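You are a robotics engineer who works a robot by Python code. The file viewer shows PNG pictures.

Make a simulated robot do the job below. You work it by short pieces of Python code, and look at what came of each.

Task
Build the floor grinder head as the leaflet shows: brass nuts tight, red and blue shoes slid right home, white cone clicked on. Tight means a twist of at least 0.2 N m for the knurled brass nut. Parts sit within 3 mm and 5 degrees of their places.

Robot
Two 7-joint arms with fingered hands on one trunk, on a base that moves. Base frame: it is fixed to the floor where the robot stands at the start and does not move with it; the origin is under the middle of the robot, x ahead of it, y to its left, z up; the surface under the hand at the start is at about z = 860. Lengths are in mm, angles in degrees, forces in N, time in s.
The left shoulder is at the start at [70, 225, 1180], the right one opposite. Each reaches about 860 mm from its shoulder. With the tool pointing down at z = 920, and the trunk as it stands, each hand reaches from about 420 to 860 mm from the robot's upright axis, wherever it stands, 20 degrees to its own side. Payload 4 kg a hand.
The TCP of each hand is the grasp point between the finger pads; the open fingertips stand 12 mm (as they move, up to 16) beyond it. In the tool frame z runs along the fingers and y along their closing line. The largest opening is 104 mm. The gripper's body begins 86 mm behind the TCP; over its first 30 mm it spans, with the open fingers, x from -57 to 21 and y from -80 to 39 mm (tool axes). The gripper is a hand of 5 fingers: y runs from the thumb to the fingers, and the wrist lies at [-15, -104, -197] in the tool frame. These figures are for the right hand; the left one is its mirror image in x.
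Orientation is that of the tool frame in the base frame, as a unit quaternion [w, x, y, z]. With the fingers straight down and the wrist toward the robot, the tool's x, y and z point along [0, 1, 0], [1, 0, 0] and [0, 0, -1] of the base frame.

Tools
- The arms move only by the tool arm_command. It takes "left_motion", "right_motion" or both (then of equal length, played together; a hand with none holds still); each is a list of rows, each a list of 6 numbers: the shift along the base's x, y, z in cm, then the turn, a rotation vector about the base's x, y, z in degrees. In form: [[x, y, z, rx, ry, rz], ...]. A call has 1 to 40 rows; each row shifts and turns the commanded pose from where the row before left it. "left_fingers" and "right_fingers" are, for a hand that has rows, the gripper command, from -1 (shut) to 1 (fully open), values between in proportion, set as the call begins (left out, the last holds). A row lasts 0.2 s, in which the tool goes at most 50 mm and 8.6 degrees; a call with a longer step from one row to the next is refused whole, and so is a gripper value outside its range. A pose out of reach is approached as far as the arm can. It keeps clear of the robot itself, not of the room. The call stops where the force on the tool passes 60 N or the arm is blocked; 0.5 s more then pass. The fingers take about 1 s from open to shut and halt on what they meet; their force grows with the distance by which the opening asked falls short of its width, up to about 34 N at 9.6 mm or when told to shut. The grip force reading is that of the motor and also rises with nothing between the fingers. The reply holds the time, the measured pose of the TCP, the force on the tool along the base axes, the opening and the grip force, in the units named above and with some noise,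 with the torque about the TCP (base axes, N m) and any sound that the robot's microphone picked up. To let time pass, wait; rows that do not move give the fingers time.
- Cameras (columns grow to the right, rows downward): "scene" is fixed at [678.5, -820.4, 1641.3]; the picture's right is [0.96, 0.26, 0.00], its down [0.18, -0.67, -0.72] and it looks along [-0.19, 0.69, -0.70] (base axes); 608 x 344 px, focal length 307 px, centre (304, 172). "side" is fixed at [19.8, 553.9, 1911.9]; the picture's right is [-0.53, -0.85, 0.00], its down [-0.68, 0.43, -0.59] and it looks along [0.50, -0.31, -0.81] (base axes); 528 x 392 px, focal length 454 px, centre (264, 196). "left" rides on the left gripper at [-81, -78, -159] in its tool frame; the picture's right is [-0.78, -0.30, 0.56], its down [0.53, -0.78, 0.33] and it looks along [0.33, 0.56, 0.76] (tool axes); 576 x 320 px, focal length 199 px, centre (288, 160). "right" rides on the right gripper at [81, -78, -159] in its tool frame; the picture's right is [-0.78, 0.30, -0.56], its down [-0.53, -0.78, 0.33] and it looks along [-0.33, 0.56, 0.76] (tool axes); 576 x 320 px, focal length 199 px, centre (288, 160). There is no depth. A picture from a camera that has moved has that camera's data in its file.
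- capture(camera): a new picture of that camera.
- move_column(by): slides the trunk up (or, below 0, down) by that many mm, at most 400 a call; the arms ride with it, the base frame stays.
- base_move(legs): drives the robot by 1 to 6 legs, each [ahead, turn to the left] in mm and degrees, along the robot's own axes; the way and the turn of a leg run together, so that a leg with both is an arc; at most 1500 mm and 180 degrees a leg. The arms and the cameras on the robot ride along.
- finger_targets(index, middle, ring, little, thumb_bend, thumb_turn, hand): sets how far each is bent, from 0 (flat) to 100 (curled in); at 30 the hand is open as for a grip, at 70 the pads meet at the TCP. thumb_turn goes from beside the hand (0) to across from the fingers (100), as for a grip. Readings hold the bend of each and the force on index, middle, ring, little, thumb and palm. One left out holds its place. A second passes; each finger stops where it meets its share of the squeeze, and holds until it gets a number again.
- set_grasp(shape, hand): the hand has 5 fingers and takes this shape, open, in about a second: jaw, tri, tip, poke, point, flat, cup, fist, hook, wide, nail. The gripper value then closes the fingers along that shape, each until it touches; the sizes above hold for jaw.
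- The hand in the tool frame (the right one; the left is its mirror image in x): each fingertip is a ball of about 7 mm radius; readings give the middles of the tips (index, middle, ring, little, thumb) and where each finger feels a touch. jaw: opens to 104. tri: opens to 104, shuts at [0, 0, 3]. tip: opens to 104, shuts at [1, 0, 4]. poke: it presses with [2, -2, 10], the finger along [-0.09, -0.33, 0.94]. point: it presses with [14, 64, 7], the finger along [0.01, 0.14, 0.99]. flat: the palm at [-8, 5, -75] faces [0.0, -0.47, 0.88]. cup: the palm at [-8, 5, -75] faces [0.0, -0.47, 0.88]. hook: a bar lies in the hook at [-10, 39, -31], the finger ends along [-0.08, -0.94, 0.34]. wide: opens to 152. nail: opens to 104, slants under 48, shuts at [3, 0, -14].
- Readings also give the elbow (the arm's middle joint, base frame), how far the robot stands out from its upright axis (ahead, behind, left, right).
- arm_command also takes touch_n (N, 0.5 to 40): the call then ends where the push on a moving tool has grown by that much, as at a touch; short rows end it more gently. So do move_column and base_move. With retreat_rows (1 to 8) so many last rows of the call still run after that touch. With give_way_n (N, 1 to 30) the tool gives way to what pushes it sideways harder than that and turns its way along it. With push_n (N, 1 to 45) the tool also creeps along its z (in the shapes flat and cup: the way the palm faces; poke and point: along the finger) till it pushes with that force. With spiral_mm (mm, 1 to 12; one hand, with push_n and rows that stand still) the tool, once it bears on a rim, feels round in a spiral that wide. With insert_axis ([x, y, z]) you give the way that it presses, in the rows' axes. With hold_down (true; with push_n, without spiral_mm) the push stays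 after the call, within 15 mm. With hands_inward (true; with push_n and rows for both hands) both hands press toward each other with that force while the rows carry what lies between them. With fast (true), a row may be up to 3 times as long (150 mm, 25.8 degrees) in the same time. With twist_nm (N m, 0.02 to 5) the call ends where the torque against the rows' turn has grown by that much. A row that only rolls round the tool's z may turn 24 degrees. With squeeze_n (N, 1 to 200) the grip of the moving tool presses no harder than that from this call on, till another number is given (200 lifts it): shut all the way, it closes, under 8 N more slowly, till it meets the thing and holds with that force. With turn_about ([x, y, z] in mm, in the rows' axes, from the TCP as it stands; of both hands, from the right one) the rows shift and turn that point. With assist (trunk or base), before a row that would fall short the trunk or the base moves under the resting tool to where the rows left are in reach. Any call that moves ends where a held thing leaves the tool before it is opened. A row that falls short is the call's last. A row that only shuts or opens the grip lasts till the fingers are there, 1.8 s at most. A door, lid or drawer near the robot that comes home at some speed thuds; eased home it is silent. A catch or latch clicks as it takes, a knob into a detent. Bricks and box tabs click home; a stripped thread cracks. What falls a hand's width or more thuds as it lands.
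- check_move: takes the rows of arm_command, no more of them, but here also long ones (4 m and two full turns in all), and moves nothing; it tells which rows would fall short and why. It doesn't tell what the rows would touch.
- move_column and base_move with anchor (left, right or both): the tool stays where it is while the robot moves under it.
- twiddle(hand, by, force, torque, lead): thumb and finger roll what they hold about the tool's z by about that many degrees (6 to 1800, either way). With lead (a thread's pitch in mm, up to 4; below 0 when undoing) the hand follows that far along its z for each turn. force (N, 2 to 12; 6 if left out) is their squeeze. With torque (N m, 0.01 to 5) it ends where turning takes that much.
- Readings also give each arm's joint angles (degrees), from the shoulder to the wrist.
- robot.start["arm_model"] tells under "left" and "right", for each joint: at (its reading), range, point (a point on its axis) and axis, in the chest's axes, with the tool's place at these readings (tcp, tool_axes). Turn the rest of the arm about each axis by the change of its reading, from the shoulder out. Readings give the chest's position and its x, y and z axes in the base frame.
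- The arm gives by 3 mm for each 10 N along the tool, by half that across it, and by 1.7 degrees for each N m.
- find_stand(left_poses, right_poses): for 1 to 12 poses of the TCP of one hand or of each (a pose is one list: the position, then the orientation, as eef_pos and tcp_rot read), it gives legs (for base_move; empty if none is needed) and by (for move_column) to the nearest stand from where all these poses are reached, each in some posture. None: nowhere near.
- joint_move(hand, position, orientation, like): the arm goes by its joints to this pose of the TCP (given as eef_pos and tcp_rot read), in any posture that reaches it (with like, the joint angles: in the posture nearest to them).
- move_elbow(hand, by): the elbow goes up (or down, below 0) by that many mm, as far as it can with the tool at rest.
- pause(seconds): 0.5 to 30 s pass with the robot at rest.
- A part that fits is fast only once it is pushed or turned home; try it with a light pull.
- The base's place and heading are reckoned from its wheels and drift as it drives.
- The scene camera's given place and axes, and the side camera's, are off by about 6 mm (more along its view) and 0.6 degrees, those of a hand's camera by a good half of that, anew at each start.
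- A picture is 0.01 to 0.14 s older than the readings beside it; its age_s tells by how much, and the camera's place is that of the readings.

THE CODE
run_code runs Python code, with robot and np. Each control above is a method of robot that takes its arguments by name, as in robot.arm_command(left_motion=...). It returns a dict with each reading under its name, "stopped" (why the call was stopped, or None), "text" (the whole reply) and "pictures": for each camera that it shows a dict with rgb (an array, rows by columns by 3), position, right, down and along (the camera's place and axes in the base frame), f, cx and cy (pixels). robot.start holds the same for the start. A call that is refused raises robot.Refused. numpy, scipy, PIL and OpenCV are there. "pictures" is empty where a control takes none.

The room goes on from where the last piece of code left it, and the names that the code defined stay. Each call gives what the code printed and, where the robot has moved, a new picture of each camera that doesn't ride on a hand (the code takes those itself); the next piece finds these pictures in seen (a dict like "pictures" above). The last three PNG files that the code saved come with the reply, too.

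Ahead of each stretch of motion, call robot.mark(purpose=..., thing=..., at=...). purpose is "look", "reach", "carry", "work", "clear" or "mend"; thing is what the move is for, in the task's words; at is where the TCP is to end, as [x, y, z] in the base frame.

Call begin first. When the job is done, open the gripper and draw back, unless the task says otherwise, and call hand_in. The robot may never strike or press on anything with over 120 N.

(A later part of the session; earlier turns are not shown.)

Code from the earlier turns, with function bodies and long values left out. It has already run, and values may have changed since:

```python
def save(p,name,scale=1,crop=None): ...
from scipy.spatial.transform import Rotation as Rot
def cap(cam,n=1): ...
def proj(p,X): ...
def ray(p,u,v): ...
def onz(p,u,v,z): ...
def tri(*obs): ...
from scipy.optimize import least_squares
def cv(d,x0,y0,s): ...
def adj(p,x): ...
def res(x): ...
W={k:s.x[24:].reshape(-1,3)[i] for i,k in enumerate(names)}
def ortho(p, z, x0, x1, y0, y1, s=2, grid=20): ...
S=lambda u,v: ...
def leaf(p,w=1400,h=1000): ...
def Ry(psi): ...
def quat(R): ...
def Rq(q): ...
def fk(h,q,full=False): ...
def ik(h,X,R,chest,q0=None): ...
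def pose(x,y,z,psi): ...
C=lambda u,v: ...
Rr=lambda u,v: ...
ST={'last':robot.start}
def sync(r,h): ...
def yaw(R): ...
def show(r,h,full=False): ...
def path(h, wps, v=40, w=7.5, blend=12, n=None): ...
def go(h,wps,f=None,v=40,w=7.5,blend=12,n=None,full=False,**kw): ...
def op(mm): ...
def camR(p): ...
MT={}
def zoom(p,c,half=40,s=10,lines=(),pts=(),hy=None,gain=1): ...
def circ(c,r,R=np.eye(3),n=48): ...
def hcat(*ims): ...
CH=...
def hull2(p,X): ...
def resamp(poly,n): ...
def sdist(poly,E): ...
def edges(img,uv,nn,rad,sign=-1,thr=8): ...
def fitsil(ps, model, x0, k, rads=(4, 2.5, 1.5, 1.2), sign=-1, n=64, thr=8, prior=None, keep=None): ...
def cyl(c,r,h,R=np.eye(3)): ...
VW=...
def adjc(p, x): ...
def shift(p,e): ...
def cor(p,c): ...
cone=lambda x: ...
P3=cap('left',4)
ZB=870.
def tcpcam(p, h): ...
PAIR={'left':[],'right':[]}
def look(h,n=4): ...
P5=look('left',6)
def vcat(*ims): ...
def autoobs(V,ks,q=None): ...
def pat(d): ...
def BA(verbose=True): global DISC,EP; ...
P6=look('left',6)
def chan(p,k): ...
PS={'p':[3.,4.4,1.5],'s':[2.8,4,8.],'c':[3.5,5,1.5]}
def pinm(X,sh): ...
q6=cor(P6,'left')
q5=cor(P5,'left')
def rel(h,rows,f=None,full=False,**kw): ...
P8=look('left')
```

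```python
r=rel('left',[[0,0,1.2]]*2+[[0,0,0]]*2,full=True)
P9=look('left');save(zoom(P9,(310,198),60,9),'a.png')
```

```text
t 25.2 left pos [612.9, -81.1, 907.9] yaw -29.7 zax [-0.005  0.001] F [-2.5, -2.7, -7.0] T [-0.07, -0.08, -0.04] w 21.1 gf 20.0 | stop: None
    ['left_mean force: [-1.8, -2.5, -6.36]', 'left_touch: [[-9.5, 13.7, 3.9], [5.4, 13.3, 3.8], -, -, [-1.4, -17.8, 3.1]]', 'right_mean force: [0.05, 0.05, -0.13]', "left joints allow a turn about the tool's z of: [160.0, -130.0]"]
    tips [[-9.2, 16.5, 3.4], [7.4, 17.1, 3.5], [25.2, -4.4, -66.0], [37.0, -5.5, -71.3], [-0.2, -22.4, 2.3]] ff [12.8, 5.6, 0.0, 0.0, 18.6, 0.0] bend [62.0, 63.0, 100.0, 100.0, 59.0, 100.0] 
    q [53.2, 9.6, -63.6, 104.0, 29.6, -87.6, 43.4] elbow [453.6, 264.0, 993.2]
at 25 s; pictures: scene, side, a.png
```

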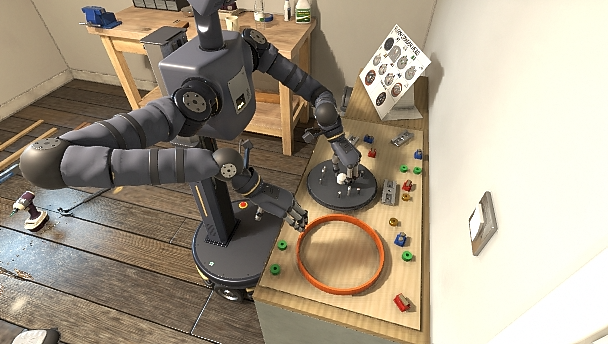

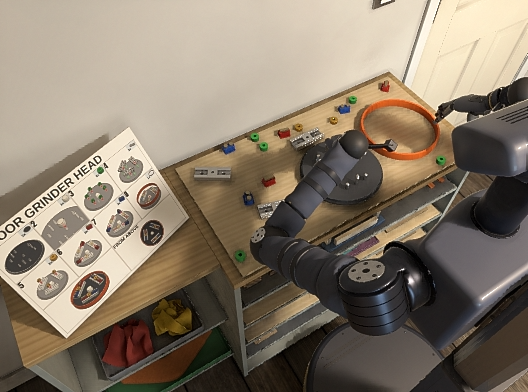

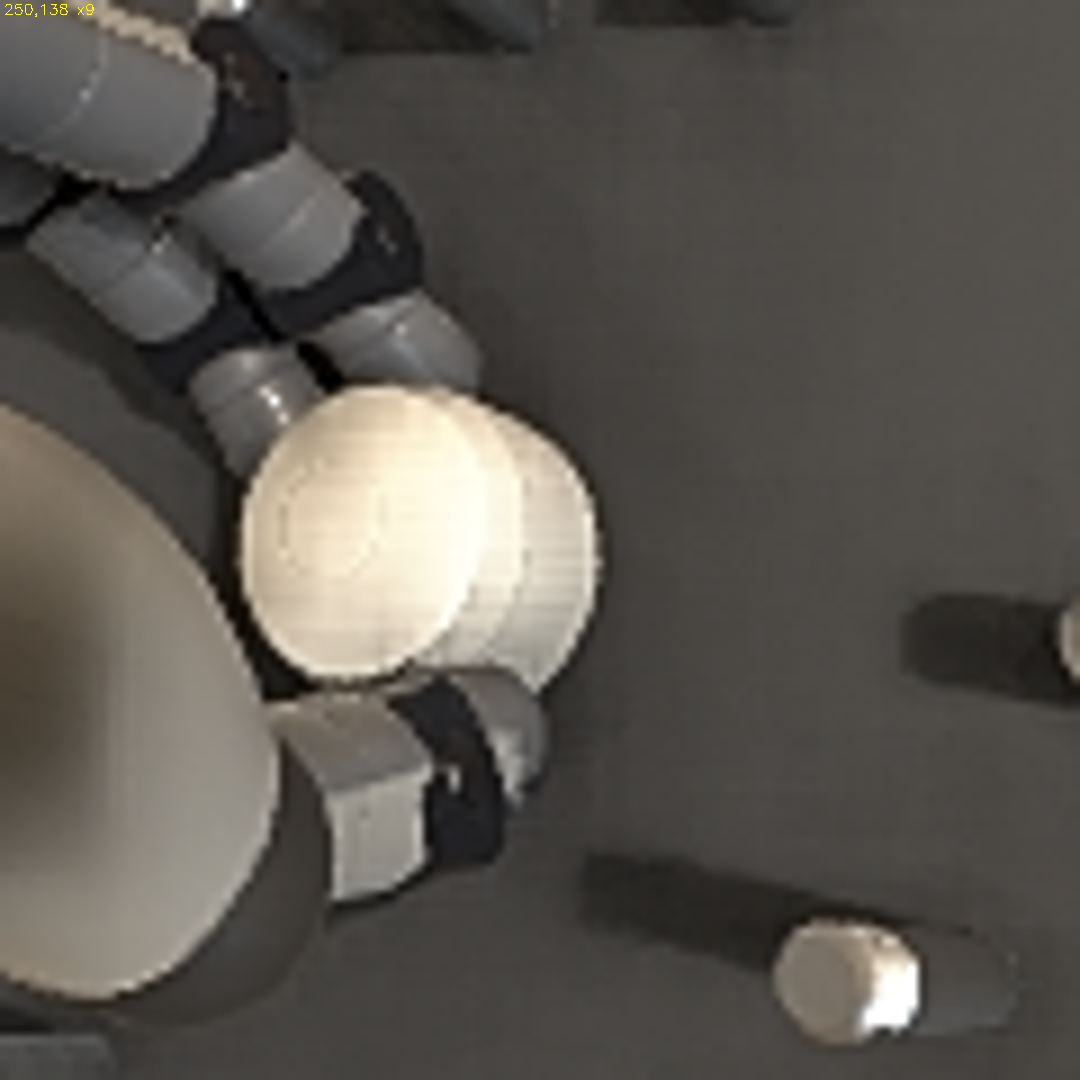

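```python
def intool(p,h):
    # the camera in the tool frame
    q=cor(p,h);T,R=tcpcam(p,h);o=dict(q);o['position']=R.T@(q['position']-T)
    for k in ['right','down','along']: o[k]=R.T@q[k]
    return o
print(np.mean(PAIR['left'],0))
MT['left']=(np.mean(PAIR['left'],0)[:3],MT['left'][1]@Rot.from_rotvec(np.radians(np.mean(PAIR['left'],0)[3:])).as_matrix());PAIR['left']=[]
def onx(p,u,v,x):
    d=ray(p,u,v);o=p['position'];return o+d*(x-o[0])/d[0]
o=intool(P3,'left')
def gridx(x): return [np.array([[x,y,-110],[x,y,10]]) for y in (20,30,40,50,60)]+[np.array([[x,20,z],[x,60,z]]) for z in (0,-20,-40,-60,-80,-100)]
save(zoom(o,(260,155),60,10,hy=45,lines=gridx(-8.5),gain=1.5),'a.png')
save(zoom(seen['scene'],(345,150),40,12,hy=40,gain=1.4),'b.png')
PR2=look('right');save(zoom(PR2,(110,40),110,6,hy=40,gain=1.4),'c.png')
```

```text
[-8.07685067e+01 -7.82589540e+01 -1.59054697e+02  6.86465388e-02
 -5.38925623e-02  1.11382515e-01]
at 25 s; pictures: a.png, b.png, c.png
```

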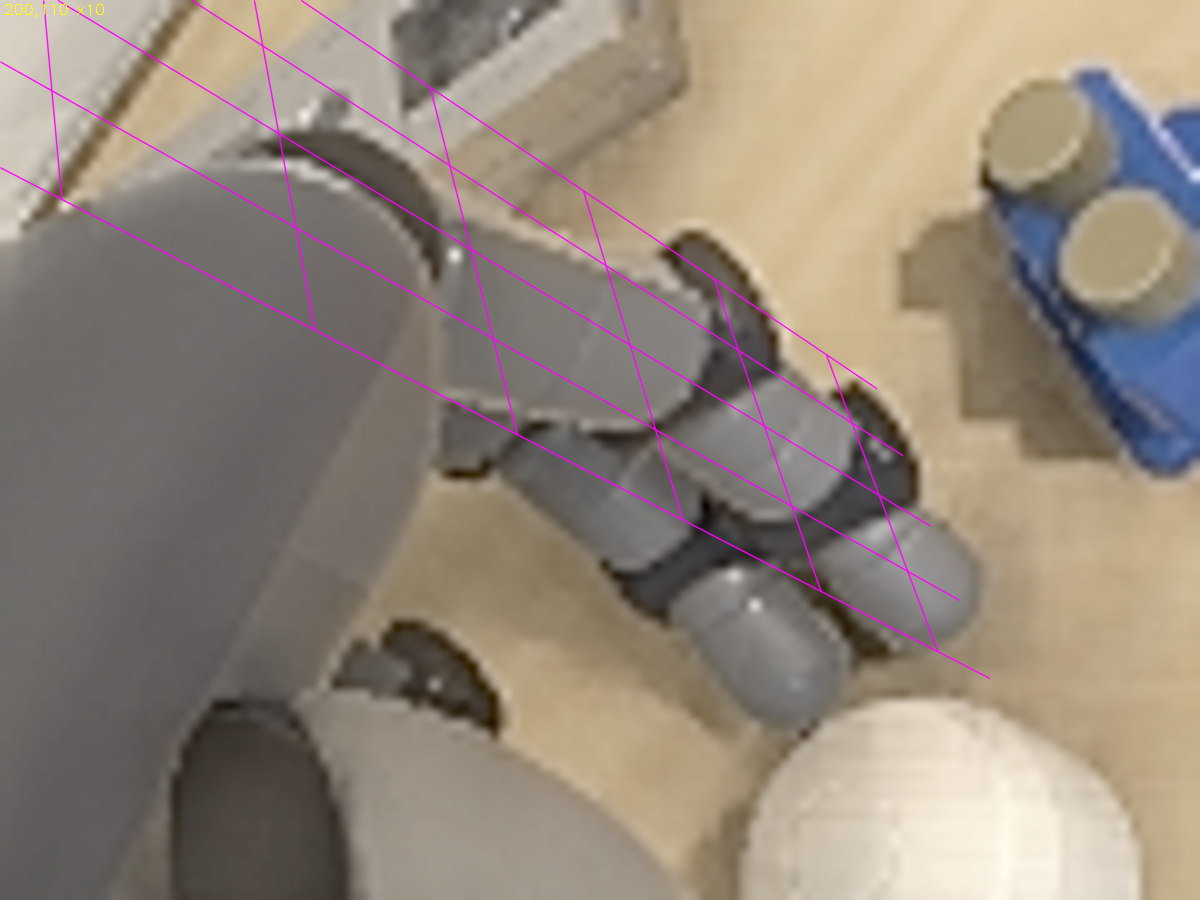

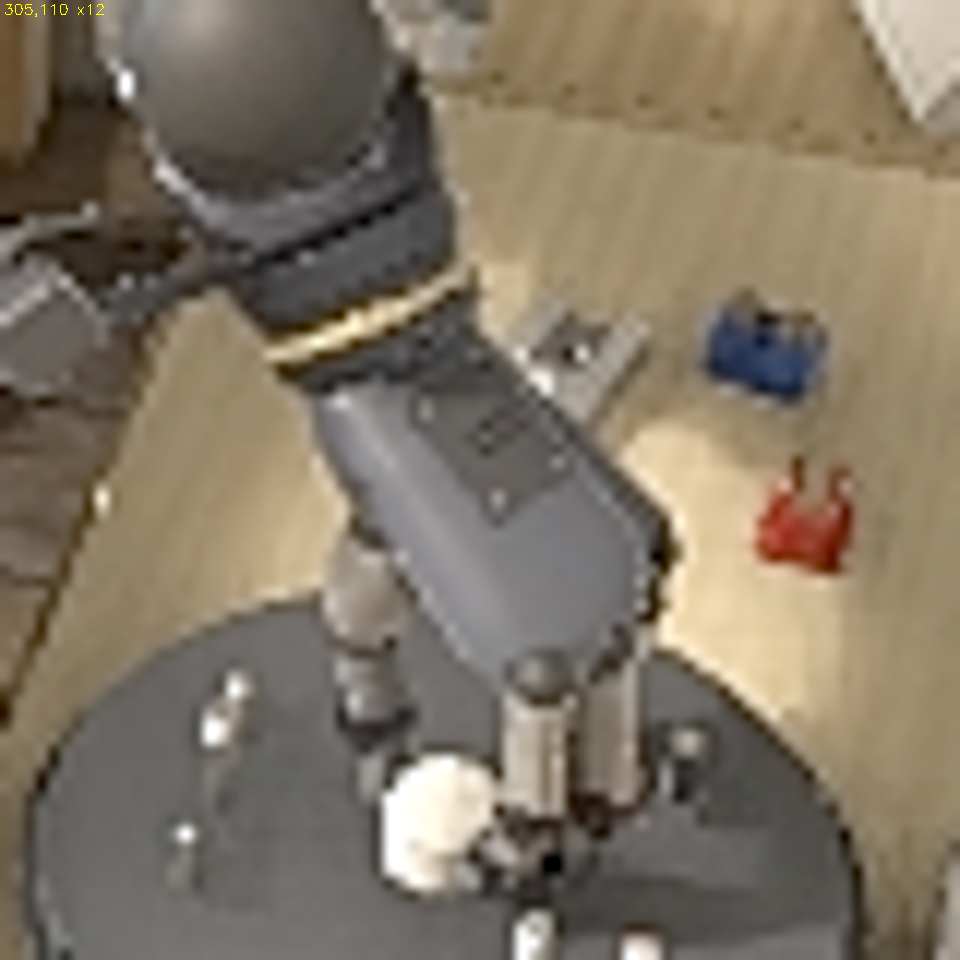

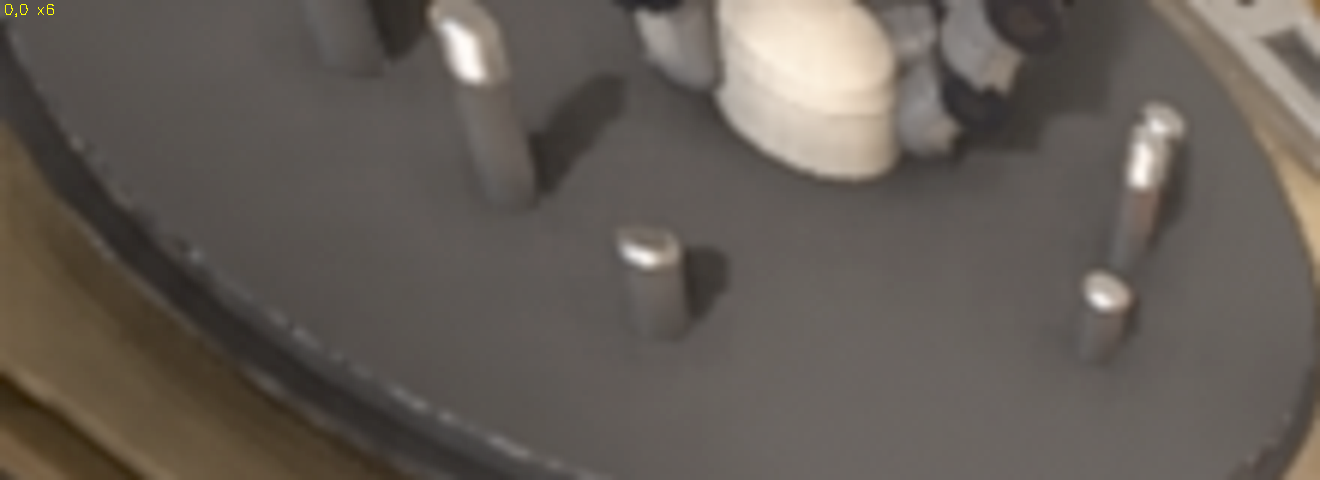

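```python
def go2(wl,wr,fl=None,fr=None,v=40,blend=15,**kw):
    n=max(len(path('left',wl,v,blend=blend)[0]),len(path('right',wr,v,blend=blend)[0]))
    a,ea=path('left',wl,v,blend=blend,n=n);b,eb=path('right',wr,v,blend=blend,n=n)
    d=dict(left_motion=a,right_motion=b)
    if fl is not None: d['left_fingers']=fl
    if fr is not None: d['right_fingers']=fr
    r=robot.arm_command(**d,**kw);ST['last']=r
    for h in('left','right'): sync(r,h);show(r,h)
    return r
def show(r,h,full=False):
    R=Rq(r[h+'_tcp_rot'])
    print('t',r['t'],h,'pos',r[h+'_eef_pos'],'yaw %.1f'%yaw(R),'zax',np.round(R[:2,2],3),'F',r[h+'_force'],'T',r[h+'_torque'],'w',r[h+'_gripper_width'],'gf',r[h+'_finger_force'],'| stop:',(r['stopped'] or '')[:110])
    oth='left' if h=='right' else 'right'
    ex=[l for l in r['text'].split('\n') if l.split(':')[0] not in robot.start and l.strip() and 'joints allow' not in l and not l.startswith(oth) and l!=r['stopped'] and (full or '_touch' not in l)]
    if ex: print('   ',ex)
    if full: print('    tips',r[h+'_fingertips'],'ff',r[h+'_finger forces'],'\n    q',r[h+'_joint angles'],'elbow',r[h+'_elbow'])
robot.mark(purpose='clear',thing='white cone',at=[611,-81,950])
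r=rel('left',[[0,0,-2.5],[0,0,0]],f=op(42))
print(r['left_gripper_width'])
robot.mark(purpose='reach',thing='green spacer',at=[525,308,882])
r=robot.set_grasp(shape='tri',hand='right');ST['last']=r;show(r,'left');show(r,'right',True)
sync(r,'left');sync(r,'right')
r=go2([((611,-81,955),None),((590,20,975),None),((525,280,965),None),((525,307.5,925),-20)],[((491.4,-364.3,925),15)],fr=op(42))
PA=look('left');PB=look('right');save(hcat(zoom(PA,(310,198),70,5),zoom(PB,(266,198),70,5)),'a.png')
```

```text
t 26.1 left pos [612.6, -79.1, 910.0] yaw -29.6 zax [-0.003  0.001] F [0.5, -0.9, 0.0] T [-0.01, -0.01, 0.0] w 34.4 gf 0.1 | stop: 
34.4
t 27.1 left pos [612.7, -80.8, 909.4] yaw -29.7 zax [-0.003  0.001] F [-0.6, 0.0, 0.7] T [-0.04, 0.0, -0.01] w 41.4 gf 0.0 | stop: 
t 27.1 right pos [490.7, -364.2, 999.2] yaw 9.8 zax [-0.001 -0.002] F [-0.5, 0.2, 0.1] T [0.02, -0.01, -0.03] w 102.1 gf 0.0 | stop: 
    tips [[8.7, 58.6, 2.8], [-8.3, 59.1, 3.7], [-25.6, -7.0, -52.0], [-35.3, -8.8, -57.3], [0.0, -59.3, 2.9]] ff [0.0, 0.0, 0.0, 0.0, 0.0, 0.0] 
    q [48.3, 110.3, -52.8, 138.1, 78.8, -44.9, 30.8] elbow [118.8, -541.3, 1258.6]
t 30.3 left pos [523.9, 306.8, 925.0] yaw -20.0 zax [ 0.001 -0.002] F [0.1, 0.0, -0.1] T [-0.01, 0.01, 0.0] w 41.4 gf 0.0 | stop: 
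t 30.3 right pos [491.2, -364.8, 925.0] yaw 15.1 zax [-0.001 -0.002] F [-0.1, -0.3, 0.0] T [0.0, 0.03, 0.01] w 41.4 gf 0.0 | stop:
at 30 s; pictures: scene, side, a.png
```

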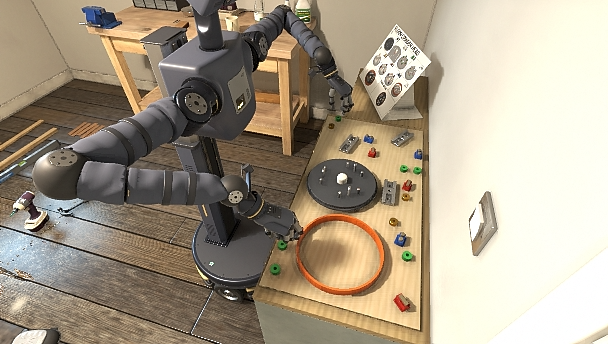

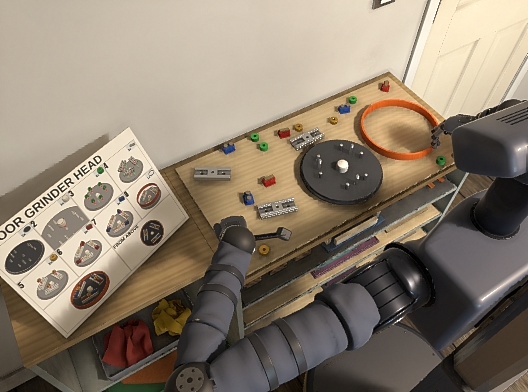

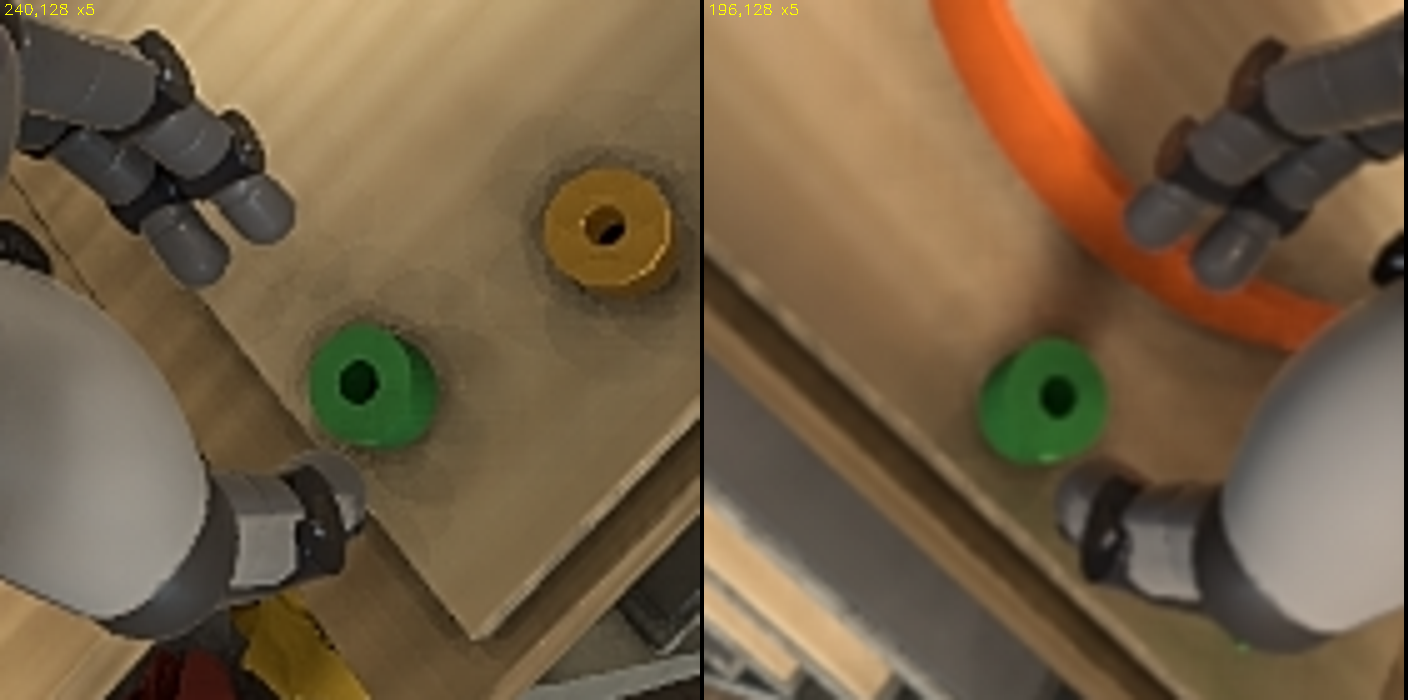

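```python
VW.append(dict(p=PA,cam='left',ep=1,obs={}));autoobs(VW[-1],['gA','nA'])
VW.append(dict(p=PB,cam='right',ep=1,obs={}));autoobs(VW[-1],['gE'])
def findround(p,k,X=None):
    q=cor(p,p['h']);X=W[k] if X is None else X;g=k[0]=='g';z=886 if g else 882
    x,e,n=fitsil([q],lambda x:cyl([x[0],x[1],z],x[2],16 if g else 12),[*X[:2],12],'green' if g else 'brass',rads=(5,3,1.5,1.2))
    print(k,np.round(x,2),round(e,2),n);return x[:2]
gA=findround(PA,'gA');findround(PA,'nA');gE=findround(PB,'gE')
ps=[VW[0]['q'],VW[1]['q'],VW[7]['q'],VW[8]['q']]
x,e,n=fitsil(ps,lambda x:cyl([x[0],x[1],ZB+x[3]],x[2],x[3]),[655,-338,121,26],'orange',n=120);print('ring',x,e,n)
RING=x.copy()
save(hcat(zoom(VW[7]['q'],(425,55),130,5,hy=65,lines=[circ([x[0],x[1],ZB+x[3]],x[2],n=96),circ([x[0],x[1],ZB],x[2],n=96),circ([x[0],x[1],ZB+x[3]],x[2]-5,n=96)])),'a.png')
save(zoom(VW[8]['q'],(275,138),75,8,hy=70,lines=[circ([x[0],x[1],ZB+x[3]],x[2],n=96),circ([x[0],x[1],ZB],x[2],n=96),circ([x[0],x[1],ZB+x[3]],x[2]-5,n=96)]),'b.png')
```

```text
gA [523.75 308.85  12.05] 0.18 64
nA [507.19 248.94  11.69] 0.23 63
gE [ 490.07 -364.63   12.18] 0.2 64
ring [ 654.1888841  -342.72793102  121.14439235   24.56741574] 0.16073368410002664 417
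at 30 s; pictures: a.png, b.png
```

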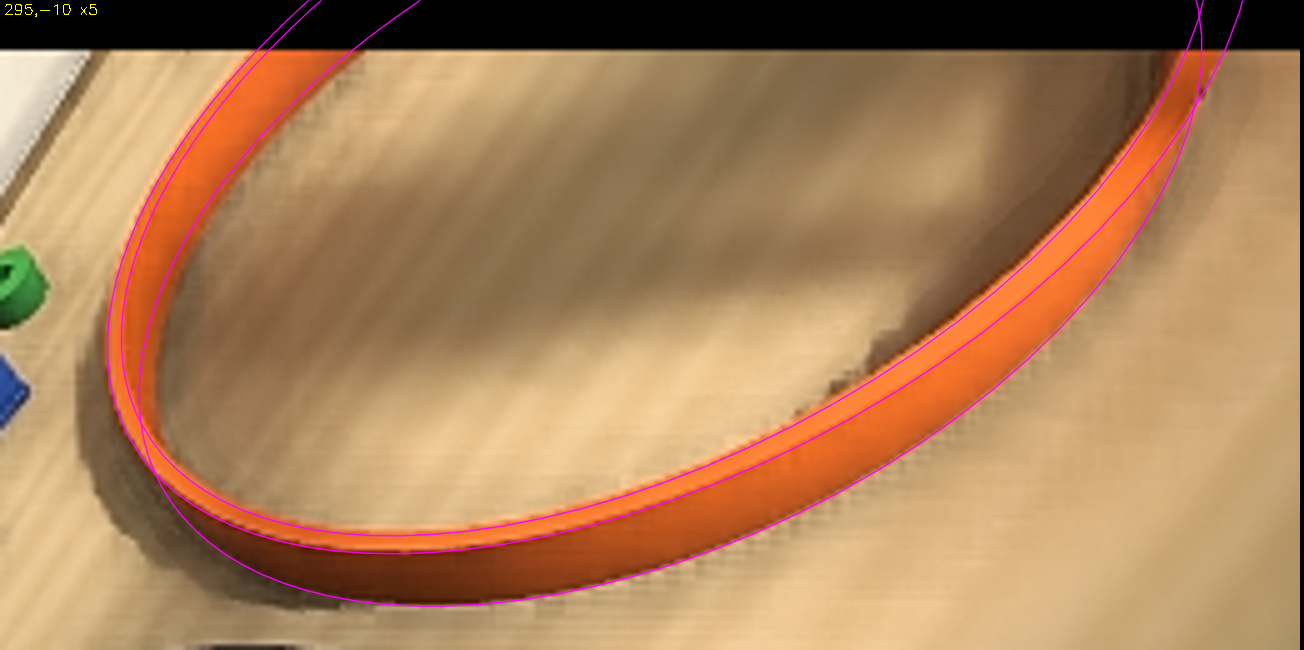

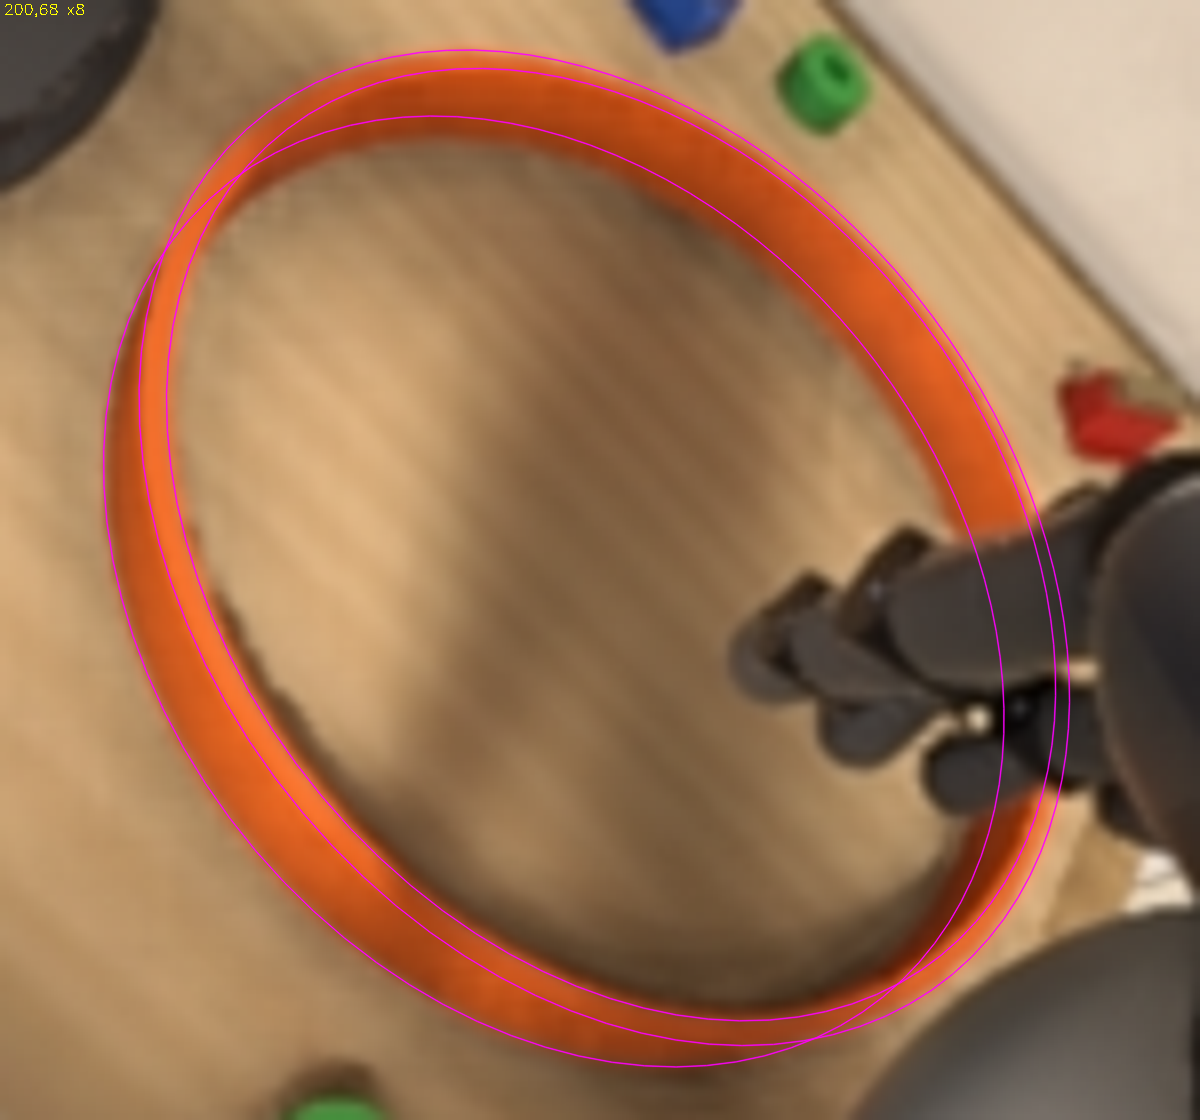

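```python
r=go2([((gA[0],gA[1],905),None),((gA[0],gA[1],883),None)],[((gE[0],gE[1],908),50),((gE[0],gE[1],883),55)],fl=op(38),fr=op(38),v=15,blend=3)
r=robot.arm_command(left_motion=[[0]*6],right_motion=[[0]*6],left_fingers=-1,right_fingers=-1,squeeze_n=12);ST['last']=r
show(r,'left',True);show(r,'right',True)
PA=look('left');PB=look('right');save(hcat(zoom(PA,(300,198),40,9),zoom(PB,(276,198),40,9)),'a.png')
```

```text
t 32.3 left pos [525.0, 309.3, 883.2] yaw -20.0 zax [-0.002 -0.001] F [0.0, 0.2, 0.2] T [-0.03, 0.01, 0.0] w 37.9 gf 0.1 | stop: 
t 32.3 right pos [490.0, -362.2, 885.9] yaw 54.9 zax [-0.004  0.001] F [-0.5, -1.0, -0.2] T [-0.01, -0.03, 0.05] w 37.5 gf 0.1 | stop: 
t 33.6 left pos [524.8, 309.1, 883.5] yaw -20.0 zax [ 0.001 -0.002] F [-0.3, -0.5, 0.1] T [0.0, 0.01, 0.03] w 19.9 gf 1.3 | stop: 
    ['left_mean force: [0.24, -0.06, 0.09]', 'left_touch: [-, [6.5, 7.2, 4.6], -, -, [-0.6, -13.9, 3.1]]']
    tips [[-8.5, 16.8, 4.8], [9.4, 12.7, 4.2], [24.4, -7.1, -55.0], [35.5, -7.6, -61.6], [-0.4, -20.8, 3.1]] ff [0.2, 0.5, 0.1, 0.0, 0.6, 0.1] 
    q [8.9, 88.4, -30.6, 132.0, 52.3, -42.8, 36.3] elbow [208.2, 557.8, 1166.2]
t 33.6 right pos [490.0, -362.7, 886.1] yaw 54.8 zax [-0.004  0.001] F [-0.2, -0.9, -0.8] T [0.0, 0.01, 0.03] w 18.2 gf 12.0 | stop: 
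    ['right_mean force: [0.06, 0.3, 0.13]', 'right_touch: [[6.8, 9.2, 3.6], [-6.9, 10.9, 4.0], -, -, [-0.5, -12.9, 3.2]]']
    tips [[8.6, 13.2, 4.0], [-9.5, 15.3, 3.0], [-25.0, -6.5, -55.9], [-35.9, -7.5, -63.0], [-0.1, -19.6, 3.5]] ff [3.9, 2.4, 0.1, 0.0, 6.2, 0.1] 
    q [40.8, 98.1, -64.8, 118.8, 114.7, -37.8, -51.1] elbow [176.5, -552.4, 1209.4]
at 34 s; pictures: scene, side, a.png
```

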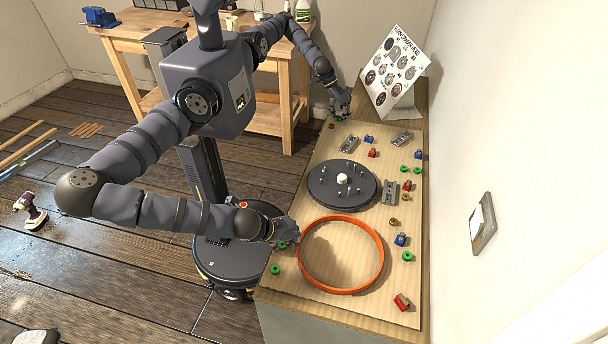

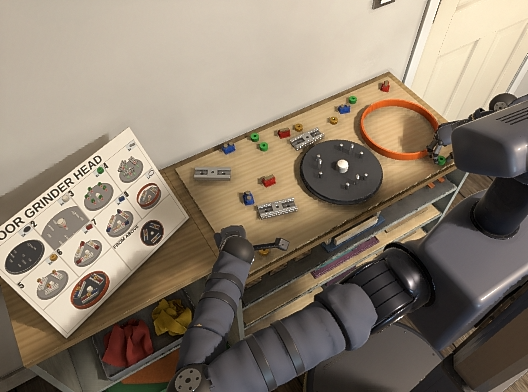

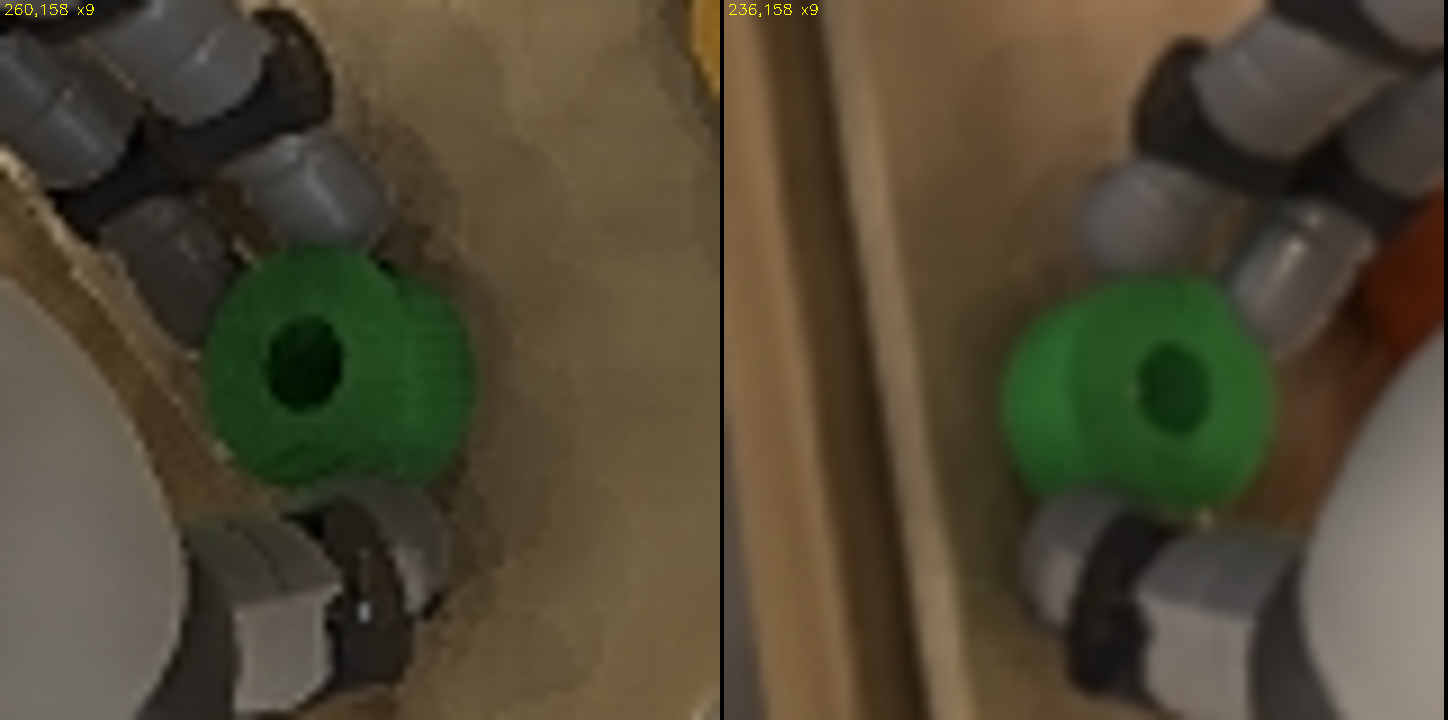

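```python
r=robot.pause(seconds=.5);ST['last']=r;show(r,'left',True);sync(r,'left');sync(r,'right')
HELD={}
def inhand(p,k,zt,h=None,free=False):
    # round part in the tool frame; zt is the tool z of its top
    o=intool(p,p['h']);g=k=='green';h=h or (16 if g else 12);D=np.diag([1,-1,-1.])
    def m(x): return cyl([x[0],x[1],x[2]],12.1,h,Rot.from_rotvec(np.radians([x[3],x[4],0])).as_matrix()@D)
    th=proj(o,p['r'][p['h']+'_fingertips'][4])[0]
    x,e,n=fitsil([o],m,[0,-1,zt,0,0],k,rads=(4,2.5,1.5,1.2),prior=[0,0,2,.5 if free else 5,.5 if free else 5],keep=lambda q,E:np.linalg.norm(E-th,axis=1)>13)
    return x,e,n,o
if r['left_finger_force']>8:
    for h in('left','right'):
        p=look(h);zt=p['r'][h+'_eef_pos'][2]-886;x,e,n,o=inhand(p,'green',zt);HELD[h]=x;print(h,zt,np.round(x,2),e,n)
    robot.mark(purpose='carry',thing='green spacer',at=[546,-48,908])
    go('left',[((525,305,930),None),((530,200,965),None),((545,-20,965),None),((546,-48,960),None),((546,-48,937),None)],blend=12,full=True)
    PA=look('left');save(PA,'a.png',2.5)
```

```text
t 34.1 left pos [524.7, 309.1, 883.5] yaw -20.0 zax [ 0.001 -0.002] F [-0.7, 0.3, 1.0] T [0.01, 0.01, 0.04] w 17.6 gf 7.8 | stop: 
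    ['left_mean force: [-0.32, -0.22, 0.88]', 'left_touch: [[-7.2, 10.8, 3.5], [6.2, 7.6, 4.7], -, -, [-1.1, -13.4, 1.9]]']
    tips [[-8.5, 16.1, 4.5], [9.4, 12.7, 4.2], [25.4, -6.6, -58.1], [36.4, -8.3, -63.3], [-0.2, -18.4, 3.1]] ff [2.5, 2.3, 0.1, 0.0, 4.6, 0.0] 
    q [8.9, 88.4, -30.6, 132.1, 52.4, -42.8, 36.3] elbow [208.2, 557.8, 1166.2]
at 34 s; pictures: scene, side
```

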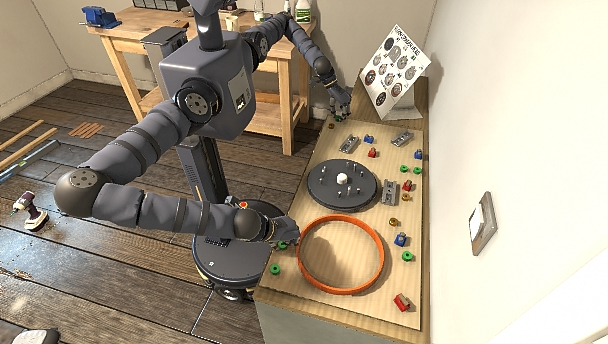

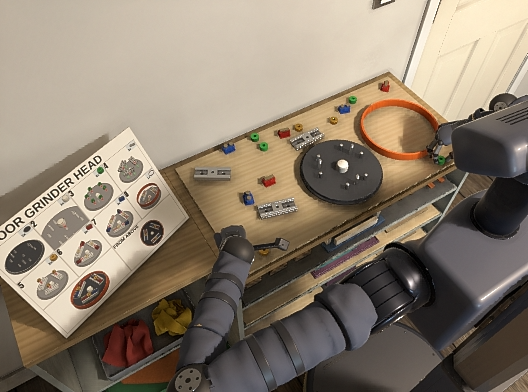

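```python
print(np.round(PAIR['right'],2))
MT['right']=(np.mean(PAIR['right'],0)[:3],MT['right'][1]@Rot.from_rotvec(np.radians(np.mean(PAIR['right'],0)[3:])).as_matrix());PAIR['right']=[]
for h in('left','right'):
    p=look(h);zt=p['r'][h+'_eef_pos'][2]-886;x,e,n,o=inhand(p,'green',zt);HELD[h]=x;print(h,zt,np.round(x,2),e,n)
robot.mark(purpose='carry',thing='green spacer',at=[546,-48,908])
wp=[((525,305,930),None),((530,200,965),None),((545,-20,965),-25),((546,-47,958),None),((546,-47,937),None)]
print(robot.check_move(left_motion=path('left',wp)[0])['text'])
go('left',wp,blend=12,full=True)
PA=look('left');save(PA,'a.png',2.5)
```

```text
[[ 8.1670e+01 -7.9220e+01 -1.5763e+02  7.0000e-02  1.6000e-01 -1.0000e-02]
 [ 8.1660e+01 -8.0340e+01 -1.5813e+02  1.0000e-01  9.0000e-02  7.0000e-02]
 [ 8.3000e+01 -7.8160e+01 -1.5938e+02 -1.9000e-01 -7.0000e-02  4.0000e-02]
 [ 7.9980e+01 -7.9360e+01 -1.5570e+02 -5.0000e-02  1.4000e-01 -2.0000e-02]]
left -2.5 [-1.77 -1.35 -2.47  0.    0.  ] 0.10725579796687879 41
right 0.0 [-0.5  -0.56 -0.03 -0.01  0.01] 0.22597850213039725 47
every row is in reach
left fingertips at the last pose, as now bent (base frame): [[557.0, -61.0, 932.0], [562.0, -44.0, 933.0], [550.0, -22.0, 995.0], [554.0, -11.0, 1001.0], [529.0, -39.0, 934.0]]
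t 37.0 left pos [546.0, -47.4, 937.0] yaw -25.2 zax [0.001 0.003] F [0.3, 0.6, -0.3] T [0.02, 0.01, 0.01] w 18.4 gf 8.5 | stop: 
    ['left_touch: [[-7.9, 10.2, 2.8], [6.5, 8.1, 3.2], -, -, [-1.2, -13.1, 2.8]]']
    tips [[-9.4, 15.5, 2.5], [8.6, 11.7, 3.5], [25.2, -3.7, -64.8], [37.3, -4.8, -70.5], [0.1, -18.1, 3.3]] ff [3.7, 3.5, 0.0, 0.0, 7.0, 0.1] 
    q [51.0, 12.7, -62.8, 121.1, 27.7, -101.8, 52.8] elbow [446.1, 282.3, 980.7]
at 37 s; pictures: scene, side, a.png
```

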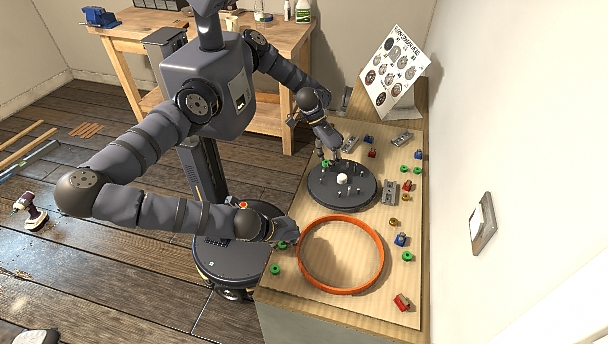

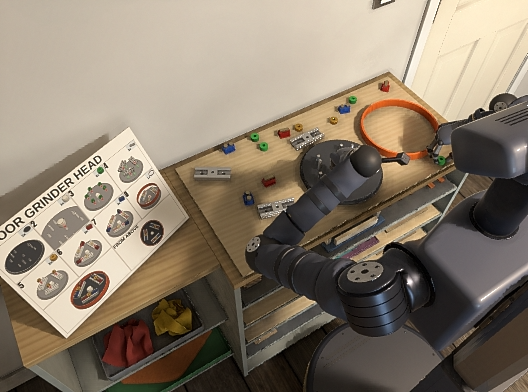

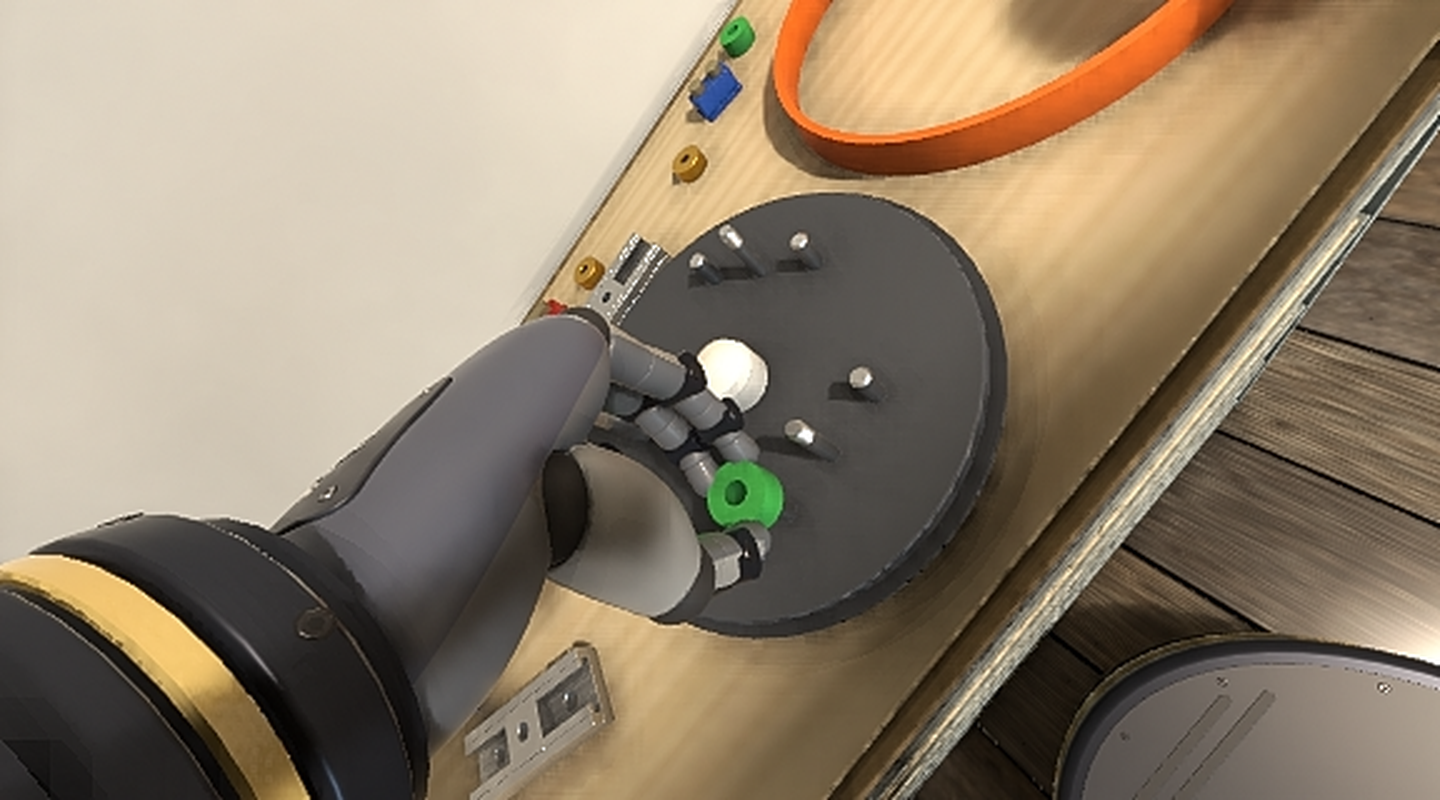

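```python
print(np.round(PAIR['right'],2),np.round(PAIR['left'],2),MT['right'][0])
p=cap('right');print(tcpcam(p,'right')[0],ST['last']['right_eef_pos'],ST['last']['right_tcp_rot'],quat(tcpcam(p,'right')[1]))
PS={'p':[3.,4.45,1.5],'s':[3.6,4,8.5],'c':[3.5,5,1.5]}
def pinfit(q,k):
    x,e,n=fitsil([q],lambda x:pinm([x[0],x[1],W[k][2]],PS[k[1]]),W[k][:2],'pin',n=32,rads=(4,2.5,1.5,1.2),thr=5)
    return x,e,n
q=cor(PA,'left')
for k in ['Pp3','Ps2','Pp4','Pp5','Ps3']:
    x,e,n=pinfit(q,k);print(k,np.round(x-W[k][:2],2),round(e,2),n)
x,e,n,o=inhand(PA,'green',-2.5,free=True);print(x,e,n)
x,e,n,o=inhand(PA,'green',-2.5);print(x,e,n)
T,R=tcpcam(PA,'left');print(T,T+R@[x[0],x[1],x[2]+16])
save(hcat(zoom(o,(298,198),22,14,lines=[circ(x[:3],12.1),circ(x[:3],4.7),circ(x[:3]+[0,0,16],12.1)]),zoom(q,(332,162),25,12,lines=[circ(W[k],3) for k in ['Pp5','Ps3']])),'a.png')
```

```text
[[ 7.998e+01 -7.936e+01 -1.557e+02 -4.000e-02  7.000e-02 -3.000e-02]] [[-8.0100e+01 -7.8070e+01 -1.5824e+02 -1.4000e-01  6.0000e-02 -0.0000e+00]
 [-8.0410e+01 -7.7740e+01 -1.5954e+02 -1.0000e-01  7.0000e-02  9.0000e-02]
 [-8.0410e+01 -7.7740e+01 -1.5954e+02 -1.0000e-01  8.0000e-02  9.0000e-02]
 [-7.9460e+01 -7.6800e+01 -1.5767e+02 -1.4000e-01  5.0000e-02 -1.2000e-01]] [  81.57696053  -79.27103933 -157.70897856]
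[ 491.21331281 -364.06015909  884.09133235] [490.2, -364.5, 885.7] [-0.002, 0.302, 0.953, 0.0] [-0.0013108409986341946, 0.30217952741617765, 0.9532500970750513, -0.0002594856783077587]
Pp3 [-1.48  0.72] 0.26 32
Ps2 [-3.32  1.39] 0.26 32
Pp4 [-1.31  0.82] 0.14 32
Pp5 [-1.34  1.28] 0.14 32
Ps3 [-2.67  0.58] 0.27 32
[-1.63475294 -1.6489859  -2.62202753 -0.11658213 -0.9398015 ] 0.24405505448753573 48
[-1.81171675e+00 -1.61605760e+00 -2.62928491e+00 -2.08998783e-03
 -5.89558727e-03] 0.24983572896954803 47
[547.46708636 -46.61370096 935.39587926] [545.21860016 -47.53884512 922.02602928]
at 37 s; pictures: a.png
```

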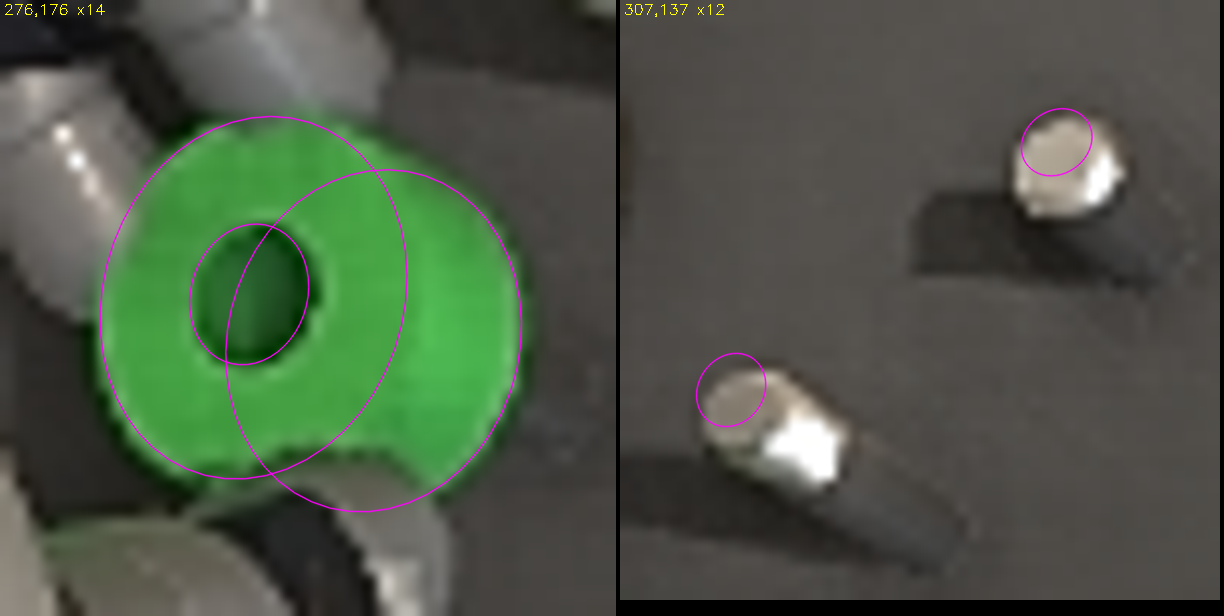

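```python
def fitmulti(items,x0,prior=None,rads=(4,2.5,1.5,1.2)):
    # items: (picture, model, channel, sign, n, keep)
    x=np.array(x0,float);x0=x.copy();ims=[chan(it[0],it[2]) for it in items]
    for rad in rads:
        Es=[]
        for (p,m,k,sg,n,keep),im in zip(items,ims):
            E=edges(im,*resamp(hull2(p,m(x)),n),rad,sg,5)[0];Es.append(E[keep(E)] if keep and len(E) else E)
        def f(y):
            r=[sdist(hull2(it[0],it[1](y)),E) for it,E in zip(items,Es) if len(E)]
            if prior is not None: r.append((y-x0)*np.array(prior))
            return np.concatenate(r)
        s=least_squares(f,x,loss='soft_l1',f_scale=.25);x=s.x
    return x,round(float(np.median(np.abs(s.fun))),2),[len(E) for E in Es]
D_=np.diag([1,-1,-1.])
for p,zt in ((PA,-2.5),(PB,-1.5)):
    o=intool(p,p['h']);th=proj(o,p['r'][p['h']+'_fingertips'][4])[0];kp=lambda E:np.linalg.norm(E-th,axis=1)>13
    x,e,n=fitmulti([(o,lambda x:cyl(x[:3],x[3],x[4],D_),'green',-1,64,kp),(o,lambda x:circ(x[:3],x[5])[:-1],'grey',1,32,None)],[-1,-1,zt,12.1,15.5,4.7],prior=[0,0,5,0,0,0]);print(np.round(x,2),e,n)
for i,k in ((9,'gA'),(10,'gE'),(9,'nA')):
    q=VW[i]['q'] if 'q' in VW[i] else cor(VW[i]['p'],VW[i]['cam'])
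    x,e,n=fitmulti([(q,lambda x:cyl([x[0],x[1],ZB+x[4]],x[3],x[4]),'green' if k[0]=='g' else 'brass',-1,64,None),(q,lambda x:circ([x[0],x[1],ZB+x[4]],x[5])[:-1],'grey',1,32,None)],[*W[k][:2],0,12.1,15.5 if k[0]=='g' else 12,4.7],prior=[0,0,1,0,0,0]);print(k,np.round(x,2),e,n)
```

```text
[-2.   -2.04 -2.5  12.67 14.15  4.83] 0.12 [46, 32]
[ 1.14 -2.85 -1.5  12.39 14.05  4.63] 0.09 [48, 32]
gA [524.51 309.     0.    12.61  13.47   4.8 ] 0.08 [64, 32]
gE [ 490.85 -364.82   -0.     12.74   13.67    4.52] 0.11 [64, 32]
nA [507.75 248.77   0.    11.84  10.48   4.14] 0.16 [62, 32]
at 37 s; pictures: none, as the robot has not moved
```

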